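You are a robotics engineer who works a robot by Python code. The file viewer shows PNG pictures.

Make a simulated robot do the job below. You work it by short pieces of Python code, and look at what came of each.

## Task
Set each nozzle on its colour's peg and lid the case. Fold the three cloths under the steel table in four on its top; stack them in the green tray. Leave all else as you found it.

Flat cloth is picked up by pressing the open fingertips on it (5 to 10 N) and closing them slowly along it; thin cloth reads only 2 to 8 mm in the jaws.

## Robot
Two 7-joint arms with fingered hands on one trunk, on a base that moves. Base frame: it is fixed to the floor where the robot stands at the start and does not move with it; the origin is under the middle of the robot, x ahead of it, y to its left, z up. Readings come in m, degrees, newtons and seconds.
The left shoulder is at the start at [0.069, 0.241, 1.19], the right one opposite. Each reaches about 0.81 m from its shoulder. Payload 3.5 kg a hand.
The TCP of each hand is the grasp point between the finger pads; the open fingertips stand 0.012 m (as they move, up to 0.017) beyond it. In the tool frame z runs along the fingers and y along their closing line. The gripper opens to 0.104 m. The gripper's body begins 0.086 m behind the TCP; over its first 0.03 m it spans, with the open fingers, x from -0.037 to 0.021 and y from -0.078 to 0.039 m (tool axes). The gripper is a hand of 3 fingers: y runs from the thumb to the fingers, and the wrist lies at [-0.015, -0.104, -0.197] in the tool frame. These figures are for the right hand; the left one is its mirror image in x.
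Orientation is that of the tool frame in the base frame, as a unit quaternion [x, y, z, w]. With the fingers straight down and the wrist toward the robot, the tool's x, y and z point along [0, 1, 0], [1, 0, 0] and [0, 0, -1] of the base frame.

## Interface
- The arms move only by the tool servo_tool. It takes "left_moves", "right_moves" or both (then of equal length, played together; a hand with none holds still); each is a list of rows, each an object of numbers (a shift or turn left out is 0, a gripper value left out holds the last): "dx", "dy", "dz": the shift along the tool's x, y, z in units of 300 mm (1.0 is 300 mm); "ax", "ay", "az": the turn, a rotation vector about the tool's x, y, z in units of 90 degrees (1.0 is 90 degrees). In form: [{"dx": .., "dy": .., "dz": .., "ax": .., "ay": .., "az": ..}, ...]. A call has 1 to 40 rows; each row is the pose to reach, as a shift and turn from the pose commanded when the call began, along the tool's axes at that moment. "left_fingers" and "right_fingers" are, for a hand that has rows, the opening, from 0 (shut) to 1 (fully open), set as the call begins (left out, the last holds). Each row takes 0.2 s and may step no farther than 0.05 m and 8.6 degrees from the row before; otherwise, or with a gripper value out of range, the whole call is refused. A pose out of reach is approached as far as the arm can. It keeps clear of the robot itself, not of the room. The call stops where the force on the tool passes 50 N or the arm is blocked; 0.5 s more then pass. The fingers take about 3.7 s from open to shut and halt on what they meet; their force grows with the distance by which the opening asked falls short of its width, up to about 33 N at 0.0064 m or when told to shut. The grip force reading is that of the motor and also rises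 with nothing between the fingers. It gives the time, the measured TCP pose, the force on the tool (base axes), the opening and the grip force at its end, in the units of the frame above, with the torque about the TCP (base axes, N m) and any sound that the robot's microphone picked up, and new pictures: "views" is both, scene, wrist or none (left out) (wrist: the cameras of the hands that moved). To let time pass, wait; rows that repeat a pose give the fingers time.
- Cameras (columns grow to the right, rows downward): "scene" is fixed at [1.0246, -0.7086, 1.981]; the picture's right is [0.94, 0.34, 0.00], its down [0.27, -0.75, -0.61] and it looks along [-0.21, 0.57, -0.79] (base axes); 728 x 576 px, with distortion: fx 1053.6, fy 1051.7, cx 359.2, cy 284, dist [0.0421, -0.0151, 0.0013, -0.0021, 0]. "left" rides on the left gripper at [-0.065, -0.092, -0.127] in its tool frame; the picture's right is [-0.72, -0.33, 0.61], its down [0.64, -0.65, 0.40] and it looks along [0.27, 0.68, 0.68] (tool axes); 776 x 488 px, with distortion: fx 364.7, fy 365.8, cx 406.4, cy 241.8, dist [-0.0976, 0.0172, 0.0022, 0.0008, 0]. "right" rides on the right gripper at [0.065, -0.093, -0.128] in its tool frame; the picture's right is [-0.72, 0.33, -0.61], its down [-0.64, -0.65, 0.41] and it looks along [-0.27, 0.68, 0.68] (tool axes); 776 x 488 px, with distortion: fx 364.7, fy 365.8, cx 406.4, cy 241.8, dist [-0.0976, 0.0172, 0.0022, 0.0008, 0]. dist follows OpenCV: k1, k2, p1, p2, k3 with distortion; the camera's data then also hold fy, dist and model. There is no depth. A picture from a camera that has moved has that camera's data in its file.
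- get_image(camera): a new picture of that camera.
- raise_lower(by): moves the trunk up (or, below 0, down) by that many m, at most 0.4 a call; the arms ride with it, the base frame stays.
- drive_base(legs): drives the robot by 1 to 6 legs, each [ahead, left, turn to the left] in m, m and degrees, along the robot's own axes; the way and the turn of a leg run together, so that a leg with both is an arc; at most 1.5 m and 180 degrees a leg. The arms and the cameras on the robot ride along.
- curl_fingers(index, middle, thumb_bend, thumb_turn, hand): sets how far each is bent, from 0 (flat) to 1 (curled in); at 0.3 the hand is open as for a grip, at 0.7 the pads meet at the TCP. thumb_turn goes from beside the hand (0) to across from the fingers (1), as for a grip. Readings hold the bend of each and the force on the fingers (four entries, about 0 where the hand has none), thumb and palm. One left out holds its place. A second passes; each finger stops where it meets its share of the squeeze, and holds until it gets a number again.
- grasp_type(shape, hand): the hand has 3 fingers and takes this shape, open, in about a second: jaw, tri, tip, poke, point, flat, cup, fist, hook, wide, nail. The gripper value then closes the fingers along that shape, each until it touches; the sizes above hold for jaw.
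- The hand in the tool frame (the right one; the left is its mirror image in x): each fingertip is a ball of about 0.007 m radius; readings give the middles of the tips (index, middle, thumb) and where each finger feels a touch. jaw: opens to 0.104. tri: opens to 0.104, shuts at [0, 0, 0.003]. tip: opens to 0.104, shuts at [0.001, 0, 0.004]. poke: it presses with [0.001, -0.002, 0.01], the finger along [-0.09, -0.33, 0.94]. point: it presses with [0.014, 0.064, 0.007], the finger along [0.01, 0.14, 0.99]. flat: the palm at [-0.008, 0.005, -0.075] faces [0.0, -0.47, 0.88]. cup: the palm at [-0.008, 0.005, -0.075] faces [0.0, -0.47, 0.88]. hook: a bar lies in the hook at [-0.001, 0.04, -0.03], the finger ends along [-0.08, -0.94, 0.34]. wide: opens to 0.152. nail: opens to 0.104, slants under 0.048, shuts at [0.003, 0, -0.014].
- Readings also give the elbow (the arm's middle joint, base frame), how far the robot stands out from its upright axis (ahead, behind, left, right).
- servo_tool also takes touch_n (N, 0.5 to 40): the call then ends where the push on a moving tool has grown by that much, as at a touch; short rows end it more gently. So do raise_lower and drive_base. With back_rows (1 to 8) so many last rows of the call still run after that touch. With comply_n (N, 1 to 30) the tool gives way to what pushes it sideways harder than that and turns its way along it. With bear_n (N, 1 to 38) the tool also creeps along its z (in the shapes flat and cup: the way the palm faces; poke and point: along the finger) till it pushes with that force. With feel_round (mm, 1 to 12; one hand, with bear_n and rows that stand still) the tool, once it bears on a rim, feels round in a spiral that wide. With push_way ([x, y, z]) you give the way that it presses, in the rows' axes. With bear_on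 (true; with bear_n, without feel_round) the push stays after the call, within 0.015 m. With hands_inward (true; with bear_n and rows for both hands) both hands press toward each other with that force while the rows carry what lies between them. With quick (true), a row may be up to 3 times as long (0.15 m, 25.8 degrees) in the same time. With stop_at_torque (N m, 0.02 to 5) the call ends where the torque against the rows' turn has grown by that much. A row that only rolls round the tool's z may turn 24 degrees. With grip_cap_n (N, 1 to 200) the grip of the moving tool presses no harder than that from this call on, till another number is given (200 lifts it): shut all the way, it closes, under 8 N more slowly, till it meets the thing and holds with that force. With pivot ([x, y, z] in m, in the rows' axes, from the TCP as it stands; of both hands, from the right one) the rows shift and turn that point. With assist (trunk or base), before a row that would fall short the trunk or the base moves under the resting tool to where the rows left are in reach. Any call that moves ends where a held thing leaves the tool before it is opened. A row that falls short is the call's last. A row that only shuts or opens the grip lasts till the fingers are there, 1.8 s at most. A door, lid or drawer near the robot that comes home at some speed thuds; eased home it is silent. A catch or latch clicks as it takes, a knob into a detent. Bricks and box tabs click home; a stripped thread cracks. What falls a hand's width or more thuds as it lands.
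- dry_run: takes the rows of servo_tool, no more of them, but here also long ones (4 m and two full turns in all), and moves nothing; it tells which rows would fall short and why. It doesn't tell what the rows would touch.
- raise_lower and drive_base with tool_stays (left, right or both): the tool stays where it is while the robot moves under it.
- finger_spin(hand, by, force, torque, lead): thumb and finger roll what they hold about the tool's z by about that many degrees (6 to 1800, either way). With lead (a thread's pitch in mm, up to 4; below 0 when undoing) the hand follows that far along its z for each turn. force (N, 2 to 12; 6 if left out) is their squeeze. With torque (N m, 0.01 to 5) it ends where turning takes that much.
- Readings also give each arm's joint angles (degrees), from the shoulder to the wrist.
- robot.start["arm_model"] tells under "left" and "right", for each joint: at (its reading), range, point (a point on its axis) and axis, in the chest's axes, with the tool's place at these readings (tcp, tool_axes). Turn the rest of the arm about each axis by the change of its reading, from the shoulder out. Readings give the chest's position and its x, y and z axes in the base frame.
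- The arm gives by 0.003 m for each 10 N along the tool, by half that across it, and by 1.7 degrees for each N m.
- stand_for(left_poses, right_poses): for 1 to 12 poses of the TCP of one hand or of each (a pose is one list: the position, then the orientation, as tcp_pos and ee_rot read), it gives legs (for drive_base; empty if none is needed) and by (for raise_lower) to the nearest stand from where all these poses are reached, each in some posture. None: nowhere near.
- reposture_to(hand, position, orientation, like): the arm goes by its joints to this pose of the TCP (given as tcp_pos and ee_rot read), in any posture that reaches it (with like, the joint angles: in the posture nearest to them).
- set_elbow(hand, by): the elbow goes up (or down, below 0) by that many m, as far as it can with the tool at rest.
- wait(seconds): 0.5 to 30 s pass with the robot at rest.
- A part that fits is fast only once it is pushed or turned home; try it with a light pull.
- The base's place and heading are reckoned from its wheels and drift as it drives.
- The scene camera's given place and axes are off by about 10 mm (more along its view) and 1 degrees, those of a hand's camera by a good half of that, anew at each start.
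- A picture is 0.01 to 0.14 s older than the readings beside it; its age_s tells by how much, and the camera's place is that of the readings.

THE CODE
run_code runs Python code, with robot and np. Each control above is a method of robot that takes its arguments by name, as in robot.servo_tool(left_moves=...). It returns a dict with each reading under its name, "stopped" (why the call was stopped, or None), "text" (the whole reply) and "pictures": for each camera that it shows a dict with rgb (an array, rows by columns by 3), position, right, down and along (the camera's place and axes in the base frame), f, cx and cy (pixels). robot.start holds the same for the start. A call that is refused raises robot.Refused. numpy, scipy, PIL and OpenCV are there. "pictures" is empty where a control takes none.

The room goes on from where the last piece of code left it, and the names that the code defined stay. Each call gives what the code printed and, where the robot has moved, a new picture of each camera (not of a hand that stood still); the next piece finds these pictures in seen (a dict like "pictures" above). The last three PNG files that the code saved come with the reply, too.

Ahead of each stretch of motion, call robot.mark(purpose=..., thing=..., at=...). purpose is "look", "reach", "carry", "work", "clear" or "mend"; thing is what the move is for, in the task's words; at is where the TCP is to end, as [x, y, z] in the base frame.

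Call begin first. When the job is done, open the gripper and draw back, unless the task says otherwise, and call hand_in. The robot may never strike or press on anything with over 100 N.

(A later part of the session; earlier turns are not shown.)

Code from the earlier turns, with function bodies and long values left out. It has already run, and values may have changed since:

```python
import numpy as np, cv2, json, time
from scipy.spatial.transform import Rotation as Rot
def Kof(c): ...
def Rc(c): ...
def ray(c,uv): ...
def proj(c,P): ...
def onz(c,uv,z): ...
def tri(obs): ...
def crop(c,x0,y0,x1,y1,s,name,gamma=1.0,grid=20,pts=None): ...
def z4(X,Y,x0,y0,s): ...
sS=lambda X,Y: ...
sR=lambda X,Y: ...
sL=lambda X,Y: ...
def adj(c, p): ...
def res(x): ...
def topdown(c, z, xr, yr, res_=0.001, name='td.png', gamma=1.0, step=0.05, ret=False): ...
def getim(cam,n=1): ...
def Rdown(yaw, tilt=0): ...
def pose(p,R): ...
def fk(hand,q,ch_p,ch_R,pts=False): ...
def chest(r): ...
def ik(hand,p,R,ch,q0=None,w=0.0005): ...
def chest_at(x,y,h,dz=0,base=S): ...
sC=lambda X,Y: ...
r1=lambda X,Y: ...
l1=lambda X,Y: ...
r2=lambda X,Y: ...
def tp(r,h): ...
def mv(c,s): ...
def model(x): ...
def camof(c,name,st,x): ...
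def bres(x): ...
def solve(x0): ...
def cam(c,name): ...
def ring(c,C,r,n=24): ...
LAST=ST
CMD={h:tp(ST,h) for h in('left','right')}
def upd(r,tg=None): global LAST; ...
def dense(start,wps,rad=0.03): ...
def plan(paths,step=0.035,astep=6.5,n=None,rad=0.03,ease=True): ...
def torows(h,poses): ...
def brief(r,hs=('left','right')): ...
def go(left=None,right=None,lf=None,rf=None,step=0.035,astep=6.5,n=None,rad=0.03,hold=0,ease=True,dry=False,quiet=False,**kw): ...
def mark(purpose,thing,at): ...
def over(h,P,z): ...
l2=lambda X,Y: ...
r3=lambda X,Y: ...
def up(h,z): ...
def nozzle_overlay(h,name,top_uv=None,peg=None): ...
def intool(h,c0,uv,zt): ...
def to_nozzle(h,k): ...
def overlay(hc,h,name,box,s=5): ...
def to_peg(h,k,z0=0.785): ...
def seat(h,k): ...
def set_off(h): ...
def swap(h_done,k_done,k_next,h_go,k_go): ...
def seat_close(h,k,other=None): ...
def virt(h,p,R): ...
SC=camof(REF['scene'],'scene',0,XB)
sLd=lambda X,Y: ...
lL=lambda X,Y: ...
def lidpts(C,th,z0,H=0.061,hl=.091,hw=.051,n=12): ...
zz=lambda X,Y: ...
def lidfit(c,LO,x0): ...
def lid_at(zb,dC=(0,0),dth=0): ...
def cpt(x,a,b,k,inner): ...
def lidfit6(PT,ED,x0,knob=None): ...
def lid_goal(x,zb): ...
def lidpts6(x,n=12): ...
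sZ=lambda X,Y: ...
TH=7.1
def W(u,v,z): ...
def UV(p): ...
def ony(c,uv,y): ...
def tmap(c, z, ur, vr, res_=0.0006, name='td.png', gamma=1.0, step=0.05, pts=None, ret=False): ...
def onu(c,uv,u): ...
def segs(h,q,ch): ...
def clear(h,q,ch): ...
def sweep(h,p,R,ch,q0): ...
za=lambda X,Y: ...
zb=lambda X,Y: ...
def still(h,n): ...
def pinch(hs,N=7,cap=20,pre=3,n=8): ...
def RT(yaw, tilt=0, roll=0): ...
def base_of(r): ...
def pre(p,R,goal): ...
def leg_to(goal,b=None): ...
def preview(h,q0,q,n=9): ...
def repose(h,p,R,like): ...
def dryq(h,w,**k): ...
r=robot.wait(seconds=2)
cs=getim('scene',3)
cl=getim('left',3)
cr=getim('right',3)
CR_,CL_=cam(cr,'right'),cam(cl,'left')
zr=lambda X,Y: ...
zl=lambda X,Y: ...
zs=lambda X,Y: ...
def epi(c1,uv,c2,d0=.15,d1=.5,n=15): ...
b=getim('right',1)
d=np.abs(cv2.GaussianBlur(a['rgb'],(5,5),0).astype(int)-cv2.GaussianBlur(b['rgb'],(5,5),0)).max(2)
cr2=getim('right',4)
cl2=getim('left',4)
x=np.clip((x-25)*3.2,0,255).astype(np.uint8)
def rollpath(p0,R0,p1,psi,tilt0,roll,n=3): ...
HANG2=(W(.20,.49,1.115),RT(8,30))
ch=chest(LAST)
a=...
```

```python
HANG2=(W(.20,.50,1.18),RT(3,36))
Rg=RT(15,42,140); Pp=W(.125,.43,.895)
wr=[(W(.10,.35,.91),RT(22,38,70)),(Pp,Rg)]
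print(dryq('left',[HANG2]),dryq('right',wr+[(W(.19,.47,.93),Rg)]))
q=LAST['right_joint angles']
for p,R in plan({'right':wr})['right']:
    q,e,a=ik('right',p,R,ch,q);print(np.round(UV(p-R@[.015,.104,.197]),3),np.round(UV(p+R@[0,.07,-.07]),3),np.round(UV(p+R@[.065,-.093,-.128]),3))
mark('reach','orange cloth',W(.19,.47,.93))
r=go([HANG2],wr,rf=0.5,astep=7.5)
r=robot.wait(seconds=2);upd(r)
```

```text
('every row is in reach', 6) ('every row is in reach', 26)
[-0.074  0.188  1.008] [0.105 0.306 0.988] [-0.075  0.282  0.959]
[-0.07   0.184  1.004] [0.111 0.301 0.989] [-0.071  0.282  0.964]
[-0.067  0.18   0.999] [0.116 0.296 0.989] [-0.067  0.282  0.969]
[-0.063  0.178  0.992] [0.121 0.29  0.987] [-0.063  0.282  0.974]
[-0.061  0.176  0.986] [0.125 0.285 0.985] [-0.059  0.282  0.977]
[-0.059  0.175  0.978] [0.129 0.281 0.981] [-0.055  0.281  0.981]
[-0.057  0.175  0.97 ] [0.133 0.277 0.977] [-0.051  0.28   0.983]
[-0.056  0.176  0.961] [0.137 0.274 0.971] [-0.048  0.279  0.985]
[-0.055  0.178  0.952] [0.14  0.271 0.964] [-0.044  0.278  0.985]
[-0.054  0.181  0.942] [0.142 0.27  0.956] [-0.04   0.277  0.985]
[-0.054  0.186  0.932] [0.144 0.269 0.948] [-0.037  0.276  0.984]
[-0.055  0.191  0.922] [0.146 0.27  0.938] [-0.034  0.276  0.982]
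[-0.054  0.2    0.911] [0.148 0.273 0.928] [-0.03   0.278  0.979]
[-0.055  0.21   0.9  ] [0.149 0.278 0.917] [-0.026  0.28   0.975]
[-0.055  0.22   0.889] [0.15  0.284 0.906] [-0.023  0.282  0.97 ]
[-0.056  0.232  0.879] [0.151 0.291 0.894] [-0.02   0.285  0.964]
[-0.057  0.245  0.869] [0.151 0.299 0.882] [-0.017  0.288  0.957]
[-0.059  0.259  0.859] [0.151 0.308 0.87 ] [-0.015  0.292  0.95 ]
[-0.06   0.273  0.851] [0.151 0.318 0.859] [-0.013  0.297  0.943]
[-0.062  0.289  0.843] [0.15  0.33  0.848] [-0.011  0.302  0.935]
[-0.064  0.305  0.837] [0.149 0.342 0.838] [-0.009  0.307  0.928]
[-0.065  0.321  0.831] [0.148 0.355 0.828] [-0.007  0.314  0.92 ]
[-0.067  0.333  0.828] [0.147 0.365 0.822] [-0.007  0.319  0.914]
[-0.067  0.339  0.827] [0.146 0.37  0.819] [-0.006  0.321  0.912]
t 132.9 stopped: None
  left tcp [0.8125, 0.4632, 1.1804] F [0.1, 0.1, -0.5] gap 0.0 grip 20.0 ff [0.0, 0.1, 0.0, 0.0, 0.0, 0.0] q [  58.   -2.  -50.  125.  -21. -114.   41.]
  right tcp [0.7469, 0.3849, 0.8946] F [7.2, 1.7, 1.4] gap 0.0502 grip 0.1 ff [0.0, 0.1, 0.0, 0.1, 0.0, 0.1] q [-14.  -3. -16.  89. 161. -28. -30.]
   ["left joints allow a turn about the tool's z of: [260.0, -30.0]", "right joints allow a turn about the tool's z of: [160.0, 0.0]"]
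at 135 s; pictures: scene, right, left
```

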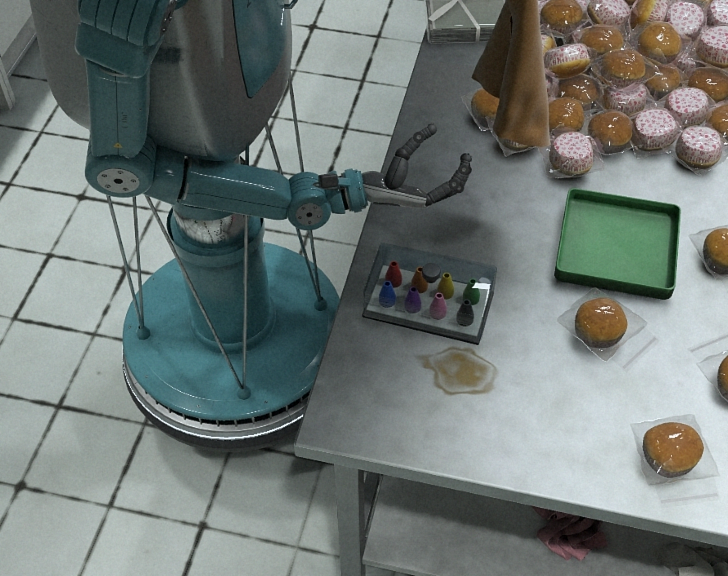

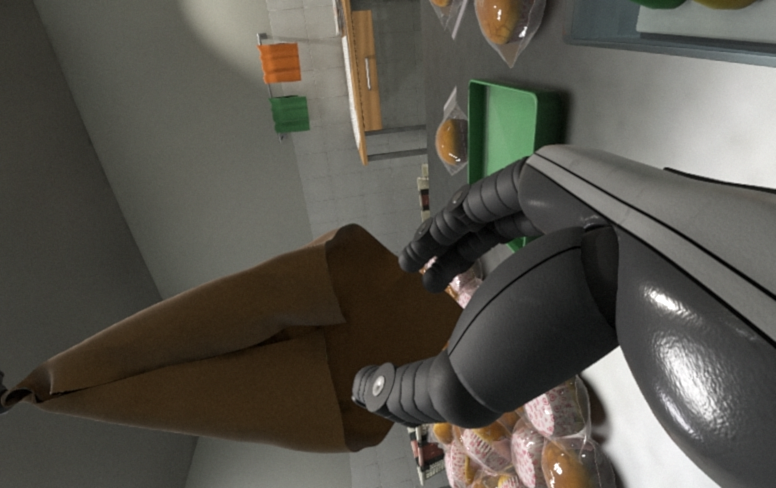

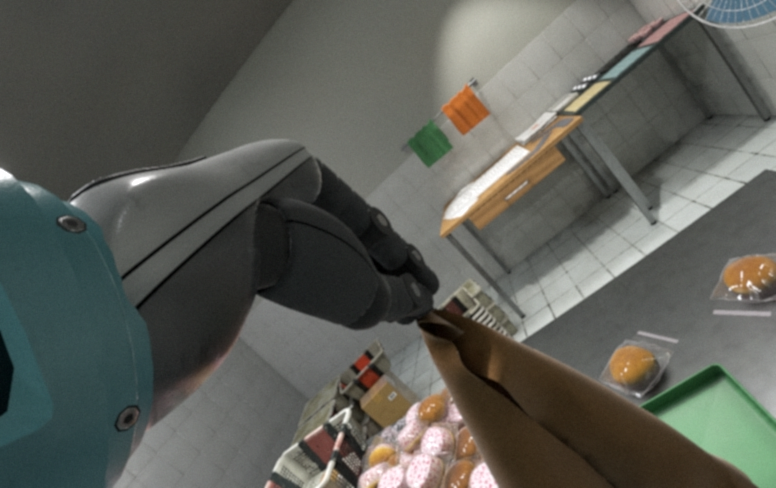

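```python
brief(LAST)
cs=getim('scene',3);cl=getim('left',3);cr=getim('right',4)
CR_,CL_=cam(cr,'right'),cam(cl,'left')
crop(cr,200,200,480,470,5,'r.png',0.55);crop(cs,400,0,600,200,6,'s.png',0.6)
ap=tp(LAST,'left')[0]
print('before',np.linalg.norm(W(.1444,.4982,.8018)-np.array([0.7617,0.4668,1.06])))
for nm,uv in(('Rc',(345,322)),('Lc',(326,334)),('Rfront',(326,240)),('Rfold',(352,224))):
    P,a=epi(CR_,uv,CL_,.22,.32,6);_,b=epi(CR_,uv,SC,.22,.32,6);print(nm)
    for p,x,y in zip(P,a,b): print('  ',UV(p),round(np.linalg.norm(p-ap),3),np.round(x),np.round((y-[400,0])*6))
```

```text
t 135.2 stopped: None
  left tcp [0.8126, 0.4631, 1.18] F [0.2, -0.1, -0.6] gap 0.0 grip 20.1 ff [0.0, 0.0, 0.1, 0.1, 0.0, 0.1] q [  58.   -2.  -50.  125.  -21. -114.   41.]
  right tcp [0.7468, 0.3848, 0.8945] F [7.4, 1.6, 1.3] gap 0.0502 grip 0.0 ff [0.1, 0.0, 0.0, 0.0, 0.0, 0.0] q [-14.  -2. -16.  89. 160. -28. -30.]
   ['left_mean force: [0.12, 0.13, -0.67]', 'right_mean force: [7.16, 1.62, 1.44]']
before 0.2585127884983316
Rc
   [0.1679 0.4651 0.9222] 0.262 [763. 596.] [488. 715.]
   [0.1832 0.478  0.9234] 0.258 [721. 570.] [559. 686.]
   [0.1985 0.4908 0.9245] 0.256 [686. 550.] [629. 657.]
   [0.2138 0.5037 0.9257] 0.255 [656. 533.] [699. 628.]
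   [0.229  0.5166 0.9268] 0.255 [631. 518.] [768. 600.]
   [0.2443 0.5294 0.9279] 0.258 [608. 505.] [837. 571.]
Lc
   [0.164  0.4681 0.934 ] 0.251 [754. 596.] [479. 669.]
   [0.179  0.4813 0.9362] 0.245 [710. 570.] [549. 635.]
   [0.1939 0.4944 0.9384] 0.242 [675. 549.] [618. 602.]
   [0.2088 0.5075 0.9406] 0.24 [644. 532.] [688. 569.]
   [0.2237 0.5207 0.9428] 0.239 [617. 517.] [757. 536.]
   [0.2386 0.5338 0.945 ] 0.241 [594. 503.] [826. 503.]
Rfront
   [0.195  0.424  0.9259] 0.265 [794. 513.] [574. 836.]
   [0.2127 0.4332 0.9273] 0.262 [755. 490.] [654. 817.]
   [0.2305 0.4423 0.9288] 0.26 [723. 471.] [734. 798.]
   [0.2482 0.4514 0.9302] 0.259 [696. 455.] [813. 779.]
   [0.2659 0.4606 0.9317] 0.26 [672. 440.] [893. 760.]
   [0.2837 0.4697 0.9332] 0.262 [650. 428.] [972. 742.]
Rfold
   [0.1987 0.418  0.9093] 0.283 [810. 518.] [579. 905.]
   [0.2167 0.4266 0.9092] 0.281 [772. 495.] [659. 893.]
   [0.2348 0.4352 0.9092] 0.281 [741. 476.] [738. 880.]
   [0.2529 0.4437 0.9091] 0.282 [714. 460.] [817. 868.]
   [0.2709 0.4523 0.9091] 0.284 [691. 446.] [897. 855.]
   [0.289  0.4609 0.909 ] 0.288 [670. 434.] [975. 843.]
at 135 s; pictures: r.png, s.png
```

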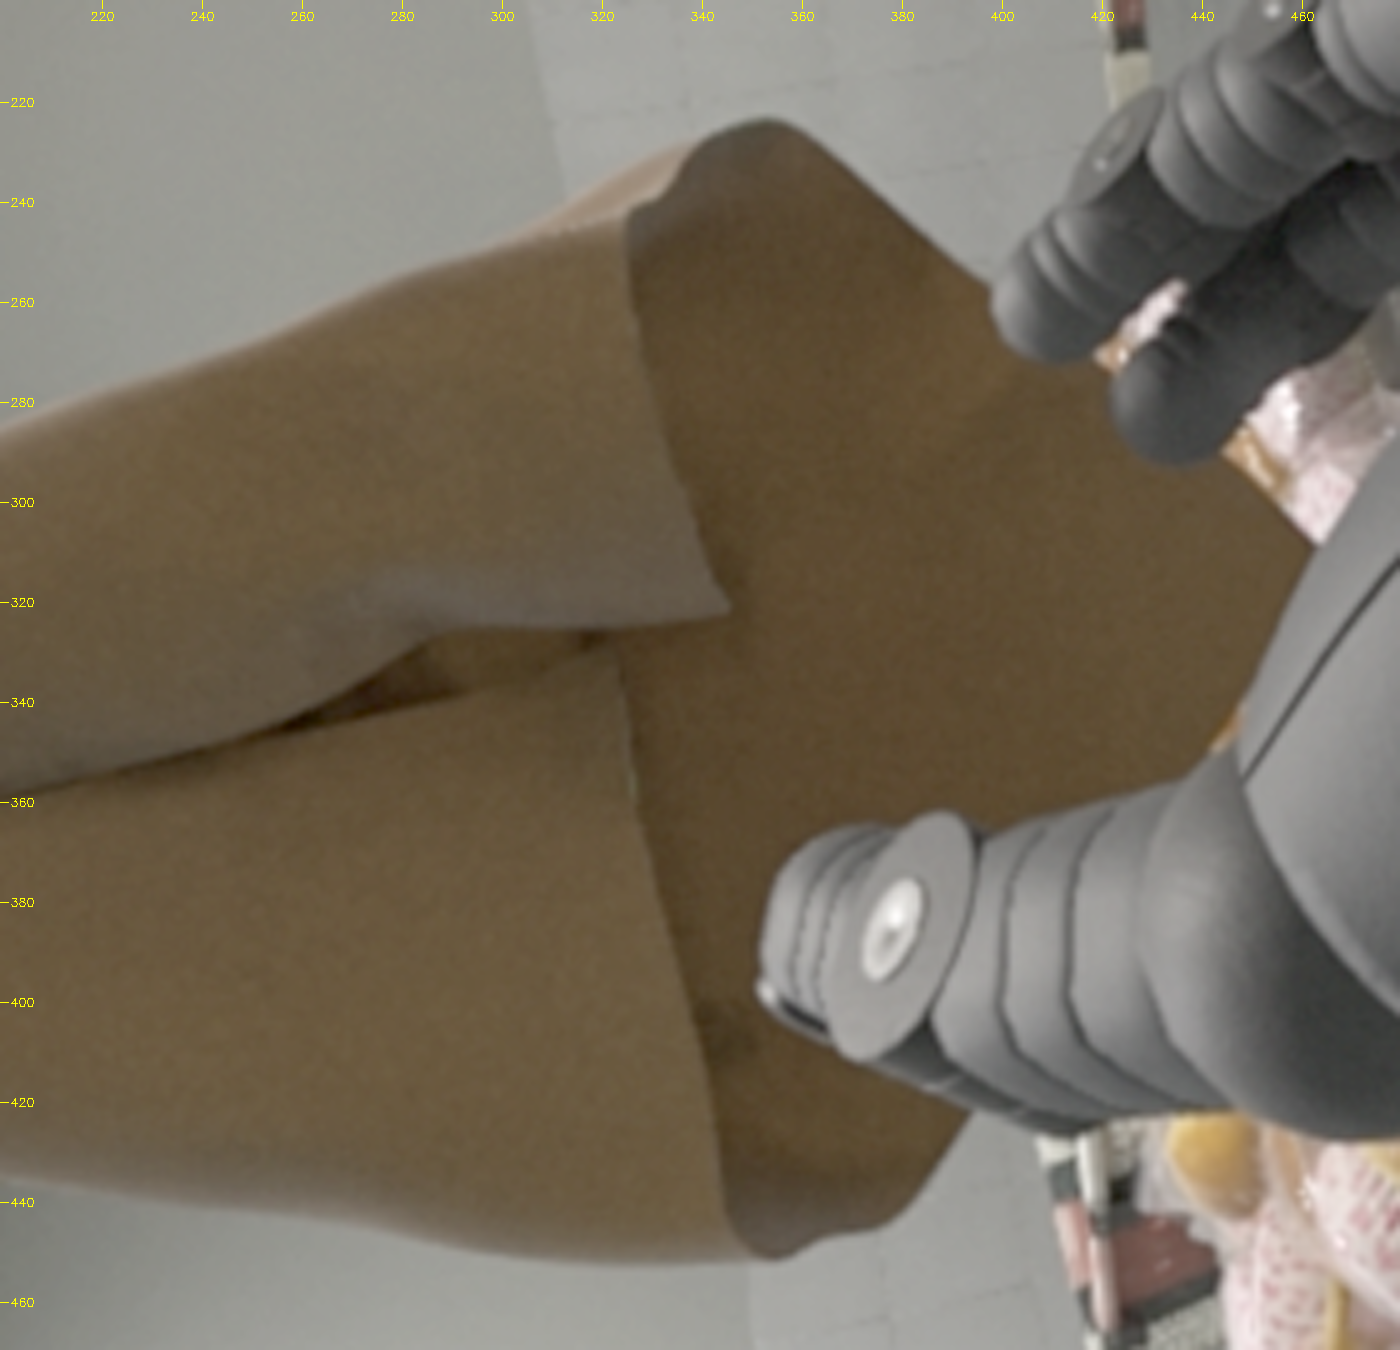

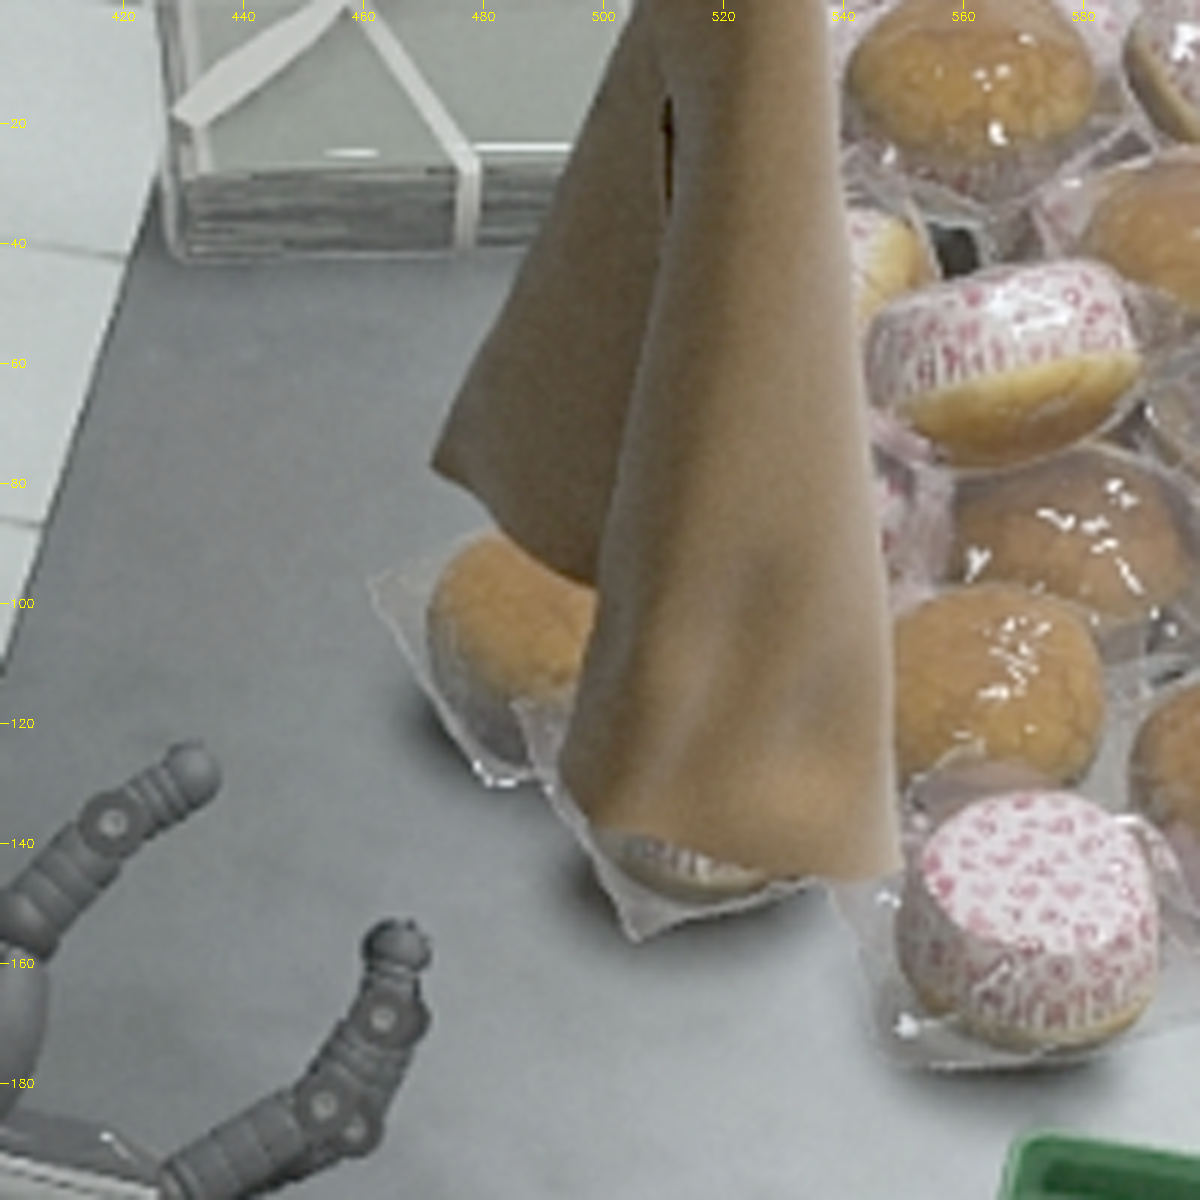

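```python
w=[W(.192,.465,.913),W(.197,.468,.946)]
go(right=w,dry=True)
mark('reach','orange cloth',w[-1])
r=go(right=w,step=0.015,rad=0.015)
cs=getim('scene',2);cr=getim('right',3)
crop(cr,250,180,530,450,4,'r.png',0.55,pts=proj(cam(cr,'right'),[tp(LAST,'right')[0]]));crop(cs,420,20,580,200,6,'s.png',0.6)
```

```text
dry 5 right hand would fall short: row 2, 3, 4, 5 (row 2: the arm would meet the robot's body; short by 0.025 m and 0.0 degrees; another posture of the arm reaches the last pose; with assist the robot looks for a place from which the rows are in reach)
right fingertips at the last pose, as now bent (base frame): [[0.845, 0.426, 0.935], [0.84, 0.438, 0.924], [0.787, 0.438, 0.965]]
t 136.0 stopped: None
  right tcp [0.7624, 0.396, 0.8998] F [7.2, 1.0, 0.3] gap 0.0502 grip 0.1 ff [0.0, 0.1, 0.1, 0.0, 0.0, 0.1] q [-11.  -3. -18.  88. 163. -26. -32.]
   ["right hand out of reach, approached as far as the arm can: row 3 (row 3: the arm would meet the robot's body; short by 0.016 m and 0.0 degrees)", "right joints allow a turn about the tool's z of: [150.0, 0.0]"]
at 136 s; pictures: scene, right, r.png, s.png
```

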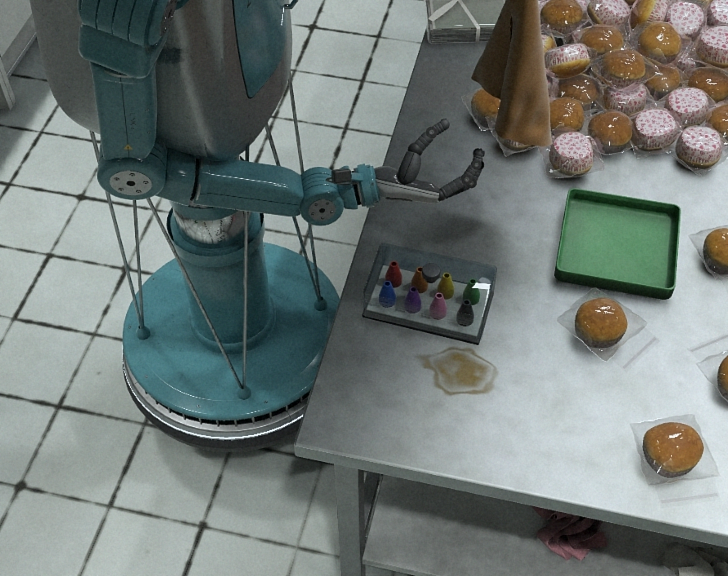

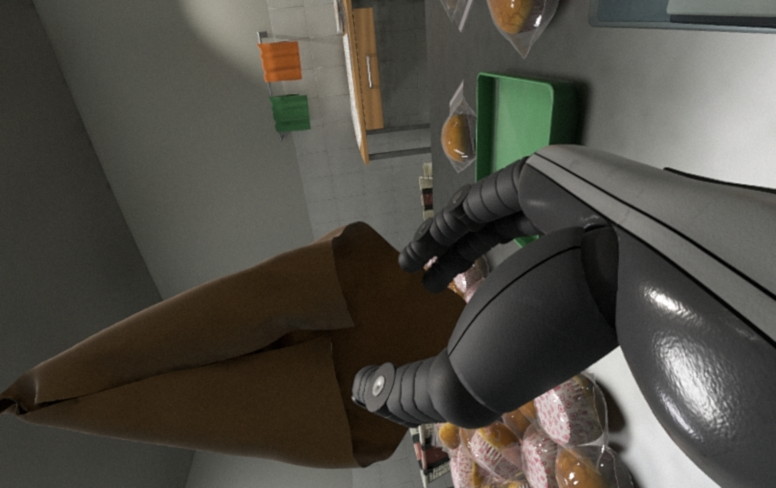

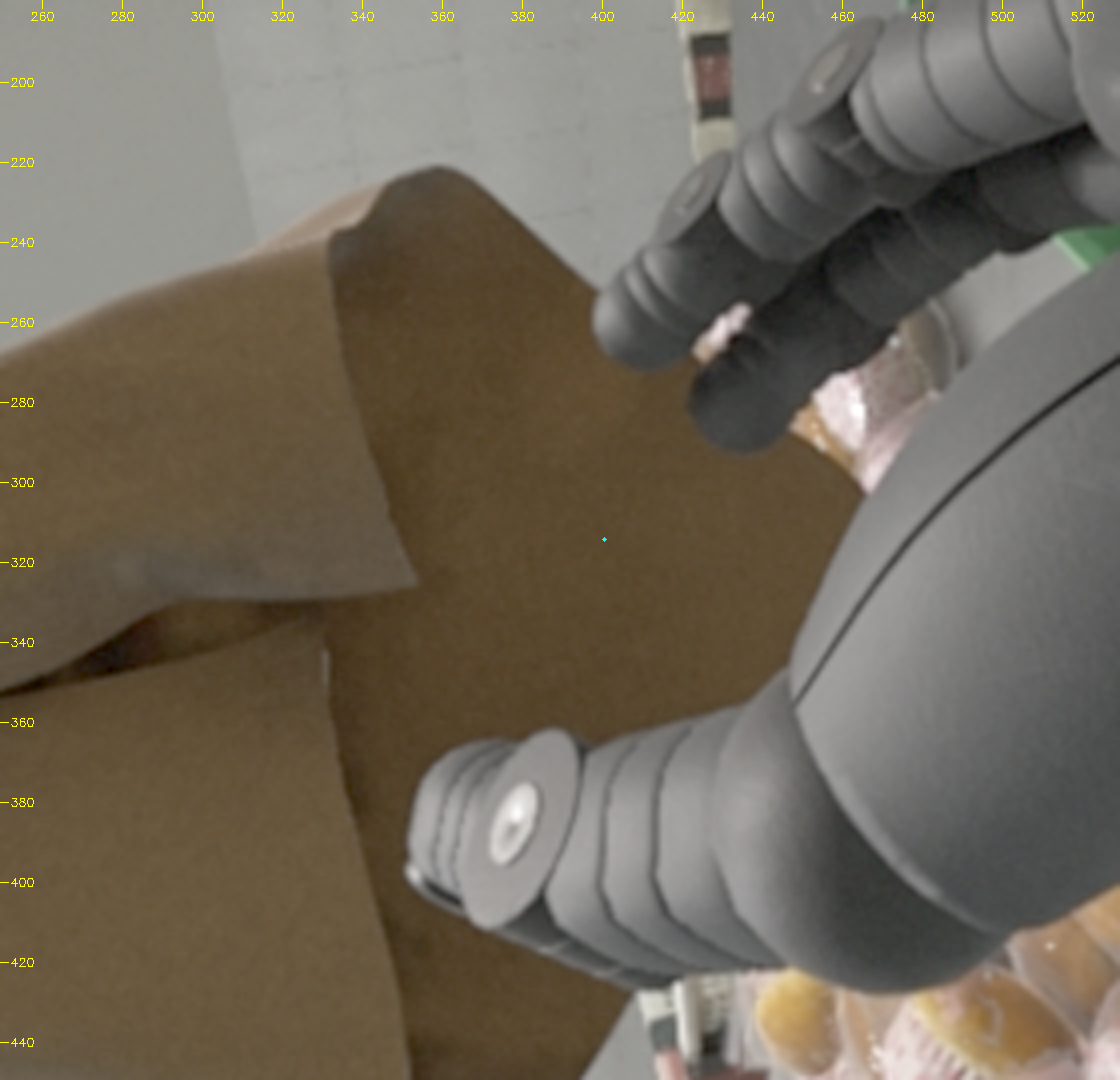

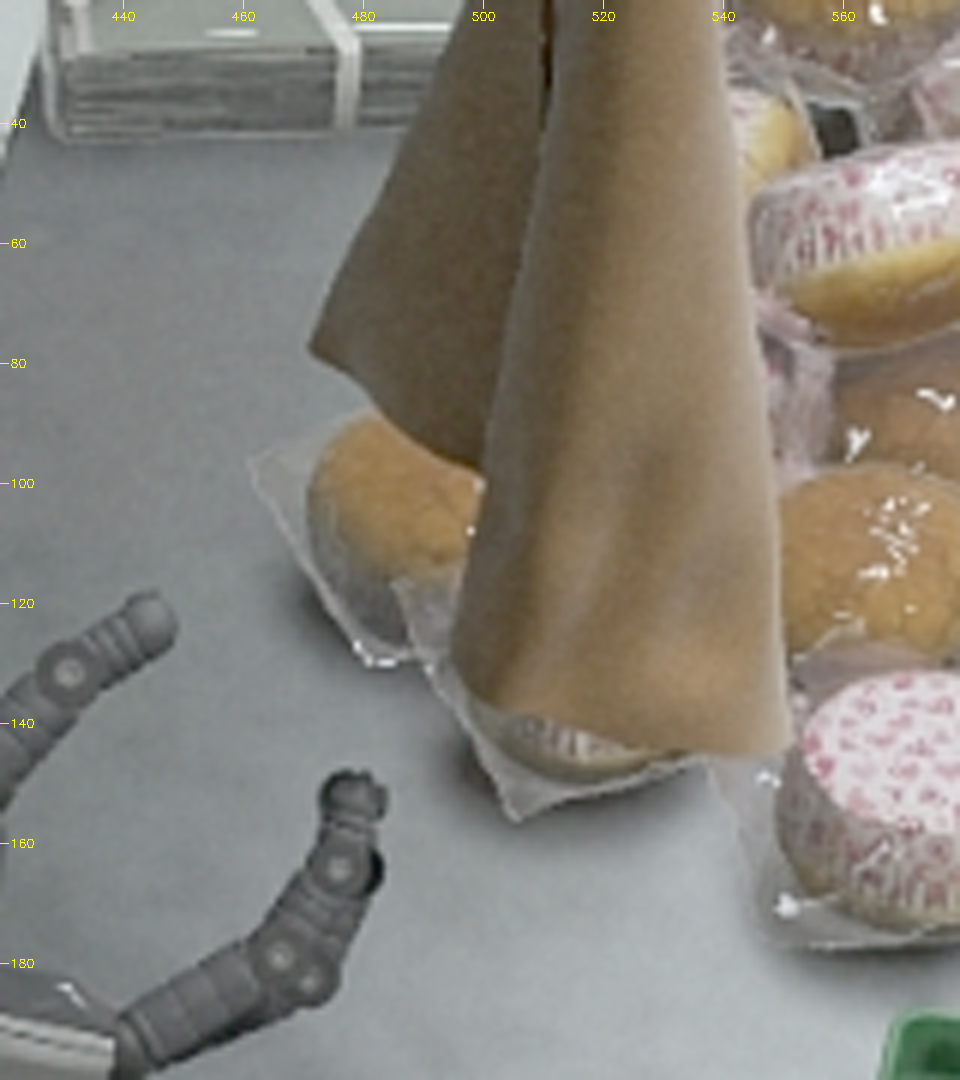

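```python
_go=go
def go(left=None,right=None,check=True,**k):
    if check and not k.get('dry') and (left is not None or right is not None):
        kk={a:b for a,b in k.items() if a in('step','astep','n','rad','ease')}
        paths={h:w for h,w in(('left',left),('right',right)) if w is not None}
        pl=plan(paths,**kk); t=robot.dry_run(**{h+'_moves':torows(h,pl[h]) for h in pl})['text'].split('\n')[0]
        if 'every row' not in t: raise RuntimeError('dry run: '+t)
    return _go(left,right,**k)
for psi,t0,ro in((25,42,140),(30,42,140),(35,42,140),(30,45,150)):
    R_=RT(psi,t0,ro); print(psi,t0,ro,dryq('right',[(W(.190,.465,.911),R_),W(.197,.468,.946)],step=0.015,rad=0.015))
print(Rot.from_euler('z',-TH,degrees=True).as_matrix()@RT(30,42,140))
```

```text
25 42 140 ('every row is in reach', 8)
30 42 140 ('every row is in reach', 8)
35 42 140 ('every row is in reach', 8)
30 45 150 ('every row is in reach', 8)
[[ 0.383   0.8586  0.3406]
 [-0.6634 -0.0009  0.7483]
 [ 0.6428 -0.5126  0.5693]]
at 136 s; pictures: scene
```

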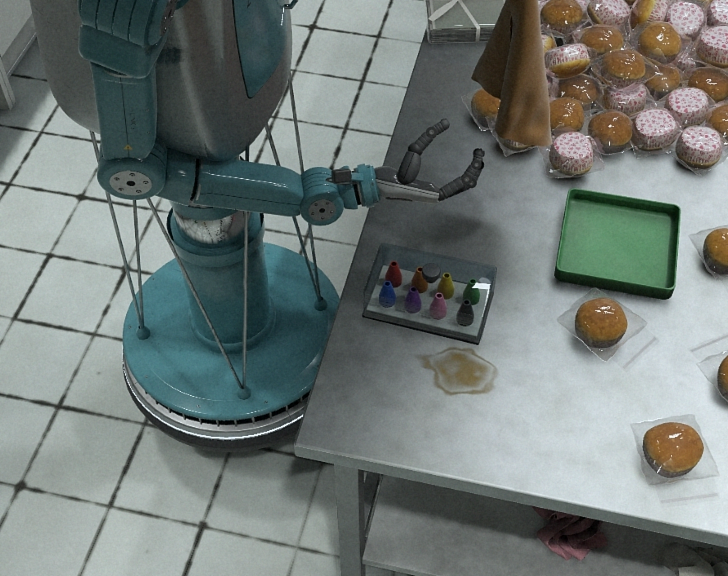

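```python
Rg=RT(28,42,142)
w=[(W(.190,.465,.913),Rg),W(.197,.467,.946)]
mark('reach','orange cloth',w[-1])
r=go(right=w,step=0.015,rad=0.015)
cs=getim('scene',2);cr=getim('right',3)
crop(cr,250,180,530,450,4,'r.png',0.55,pts=proj(cam(cr,'right'),[tp(LAST,'right')[0]]));crop(cs,420,20,580,200,6,'s.png',0.6)
```

```text
t 138.0 stopped: None
  right tcp [0.814, 0.43, 0.9458] F [7.5, 1.6, 0.5] gap 0.0502 grip 0.0 ff [0.1, 0.1, 0.0, 0.0, 0.0, 0.1] q [  3.   4. -24.  88. 147. -18.  -2.]
   ["right joints allow a turn about the tool's z of: [130.0, 0.0]"]
at 138 s; pictures: scene, right, r.png, s.png
```

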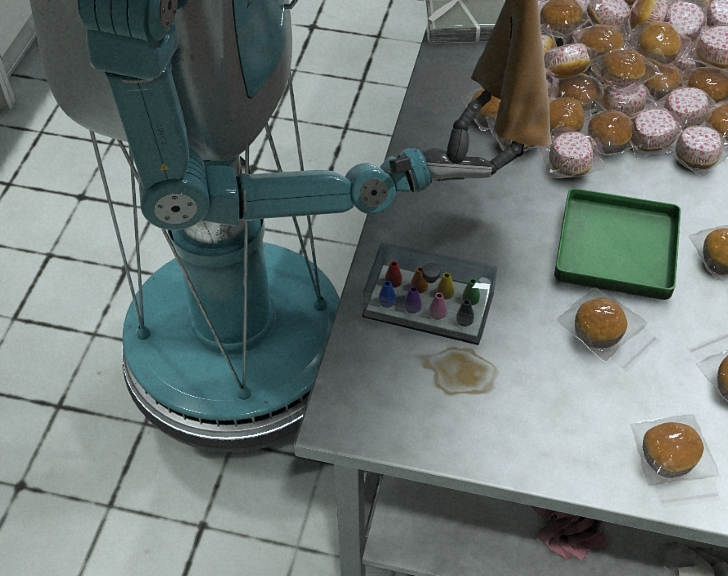

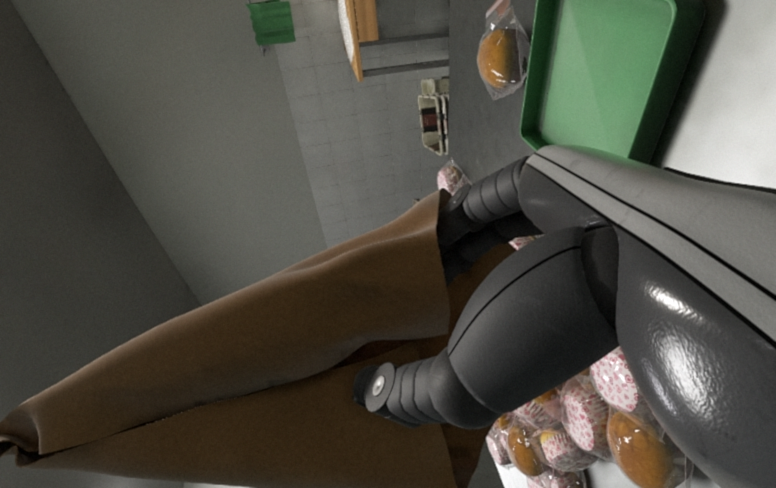

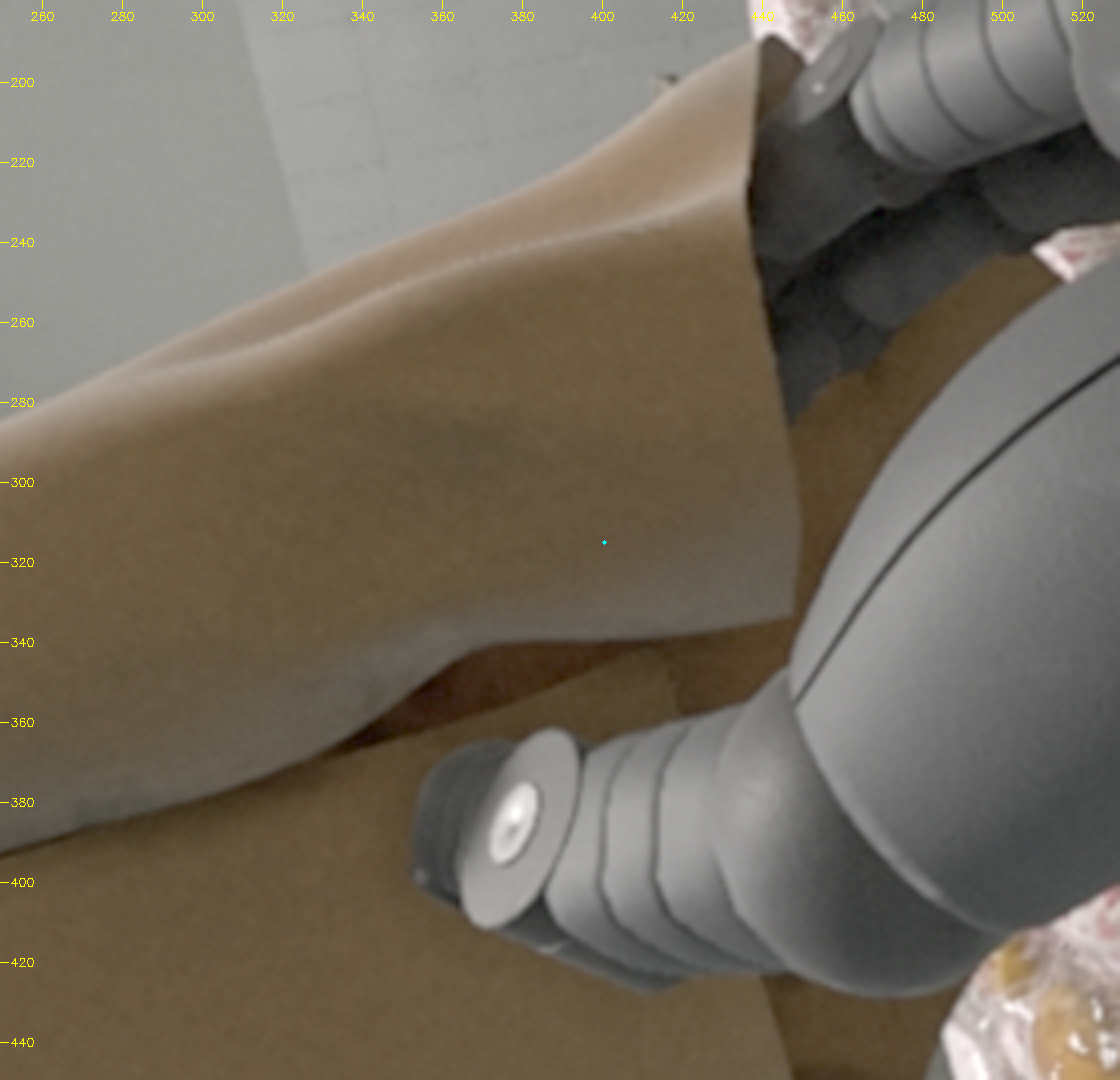

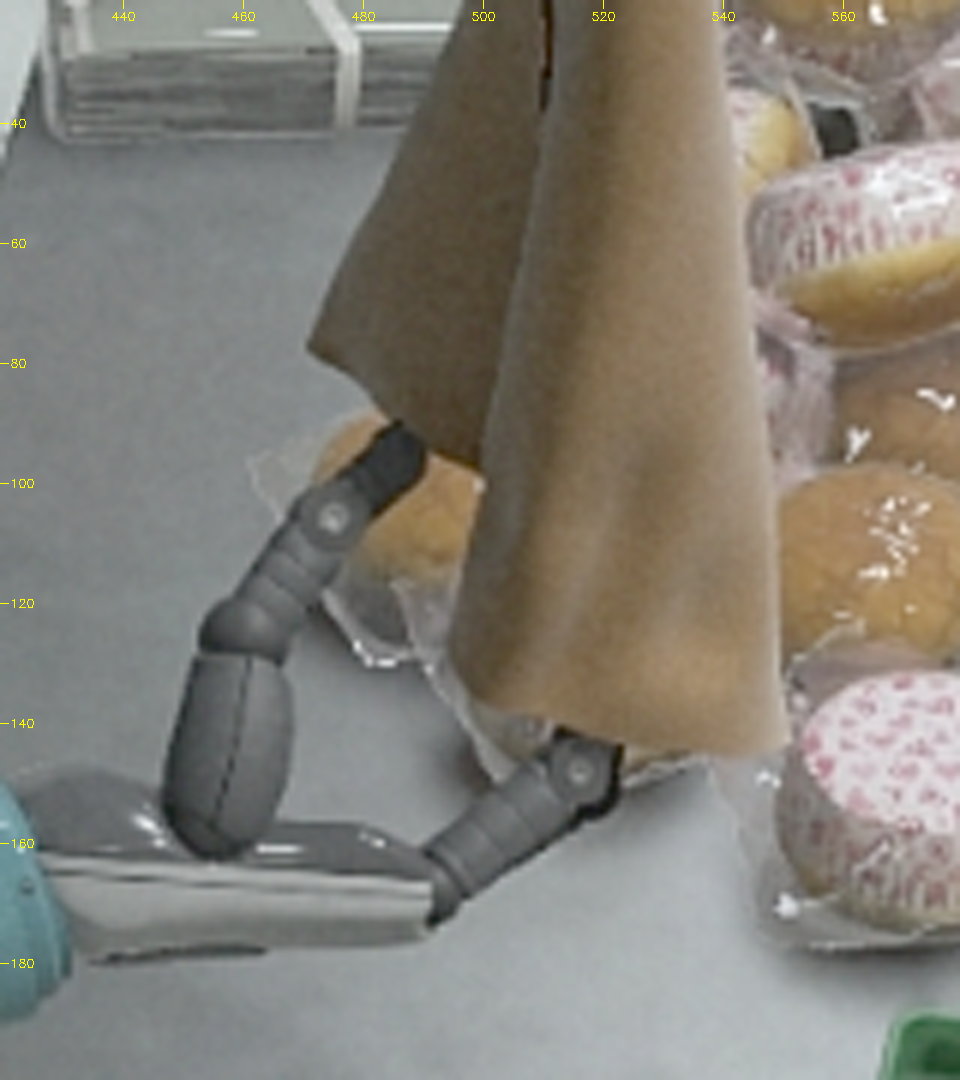

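```python
mark('work','orange cloth',CMD['right'][0])
r=go(rf=0,grip_cap_n=20,hold=3)
print(r['right_fingertips'])
cr=getim('right',3)
crop(cr,250,180,530,450,4,'r.png',0.55)
```

```text
t 141.2 stopped: None
  right tcp [0.8139, 0.4298, 0.9456] F [7.5, 1.6, 0.5] gap 0.0 grip 20.2 ff [0.0, 0.0, 0.1, 0.1, 0.0, 0.1] q [  3.   4. -24.  88. 147. -18.  -3.]
   ['left_mean force: [-0.26, -0.4, -0.85]', 'right_mean force: [7.59, 1.46, 0.63]', "right joints allow a turn about the tool's z of: [130.0, 0.0]"]
[[0.0047, 0.0019, 0.0042], [-0.011, 0.0031, 0.0048], [0.0004, -0.0067, 0.0031]]
at 141 s; pictures: scene, right, r.png
```

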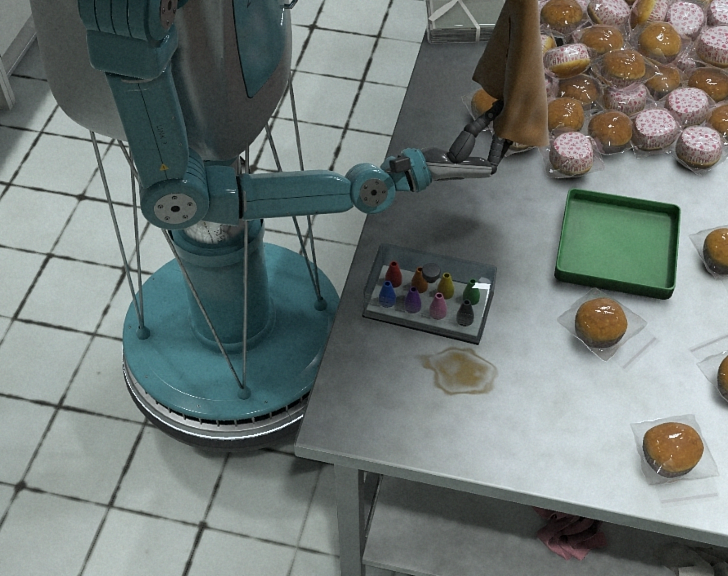

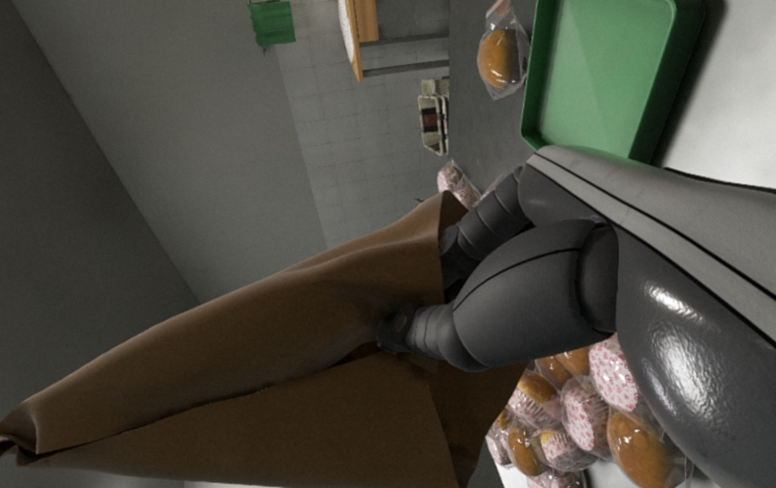

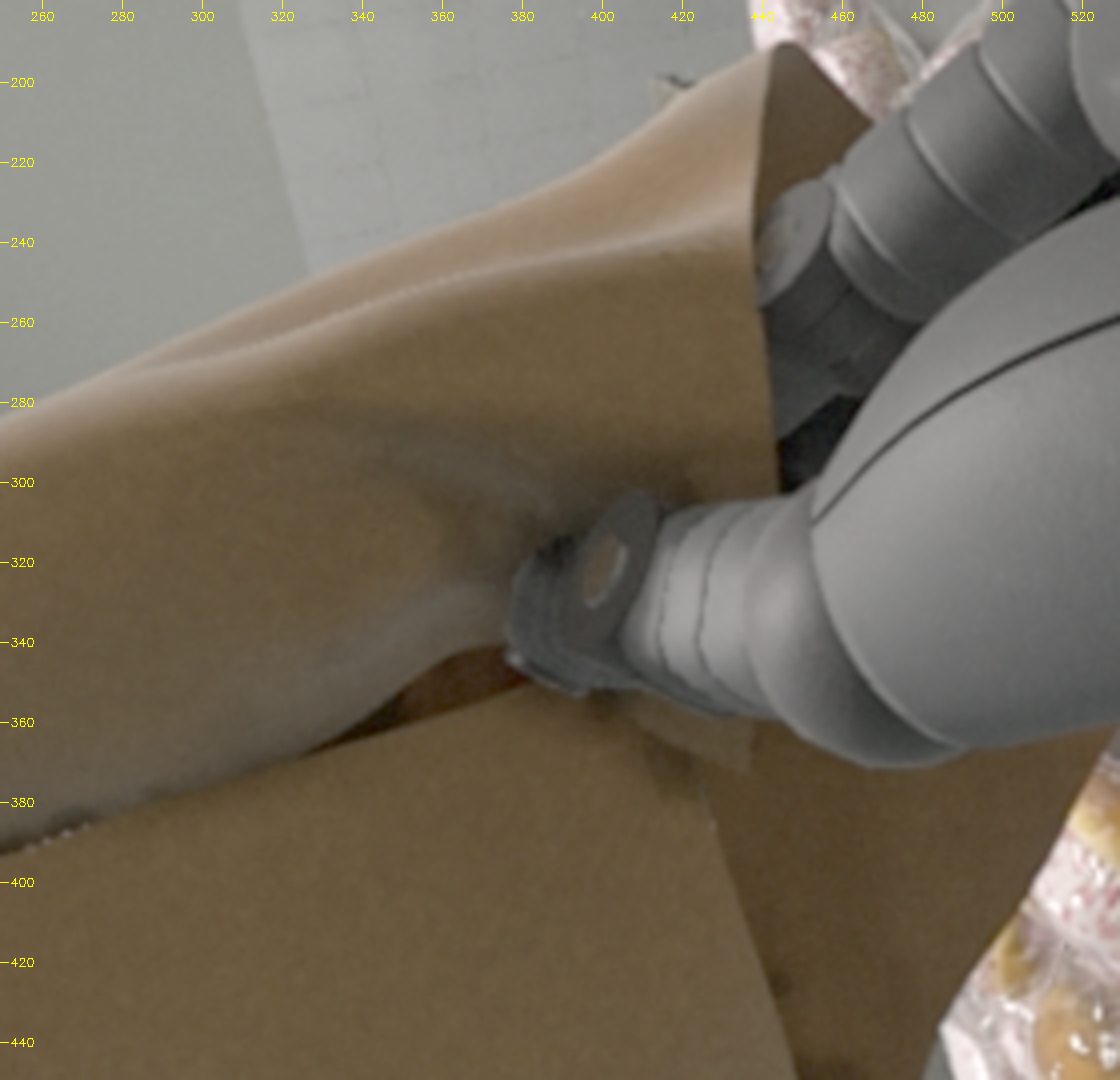

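```python
wl=[(W(.18,.58,1.12),RT(-3,30)),(W(.16,.615,1.04),RT(-10,22))]
wr=[(W(.17,.41,.99),RT(38,33,85)),(W(.16,.392,1.04),RT(20,22,25))]
pl=plan({'left':wl,'right':wr},astep=7);print([round(np.linalg.norm(a[0]-b[0]),3) for a,b in zip(pl['left'],pl['right'])])
mark('work','orange cloth',wr[-1][0])
r=go(wl,wr,astep=7)
r=robot.wait(seconds=1.5);upd(r)
cs=getim('scene',2);crop(cs,380,0,620,280,4,'s.png',0.7)
```

```text
[np.float64(0.232), np.float64(0.224), np.float64(0.217), np.float64(0.212), np.float64(0.209), np.float64(0.207), np.float64(0.206), np.float64(0.206), np.float64(0.206), np.float64(0.207), np.float64(0.207), np.float64(0.206), np.float64(0.206), np.float64(0.207), np.float64(0.209), np.float64(0.212), np.float64(0.217), np.float64(0.221), np.float64(0.223)]
t 145.8 stopped: None
  left tcp [0.7588, 0.5724, 1.0402] F [-0.3, -1.0, 1.1] gap 0.0 grip 20.0 ff [0.0, 0.0, 0.0, 0.1, 0.0, 0.1] q [ 29.  26. -31. 143.   7. -94.  36.]
  right tcp [0.7865, 0.3503, 1.0401] F [2.5, 0.3, 0.8] gap 0.0 grip 19.6 ff [0.0, 0.1, 0.1, 0.1, 0.1, 0.0] q [ 38.  46. -42. 136.  30. -62.  63.]
   ["left joints allow a turn about the tool's z of: [260.0, -50.0]", "right joints allow a turn about the tool's z of: [100.0, -40.0]"]
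at 148 s; pictures: scene, right, left, s.png
```

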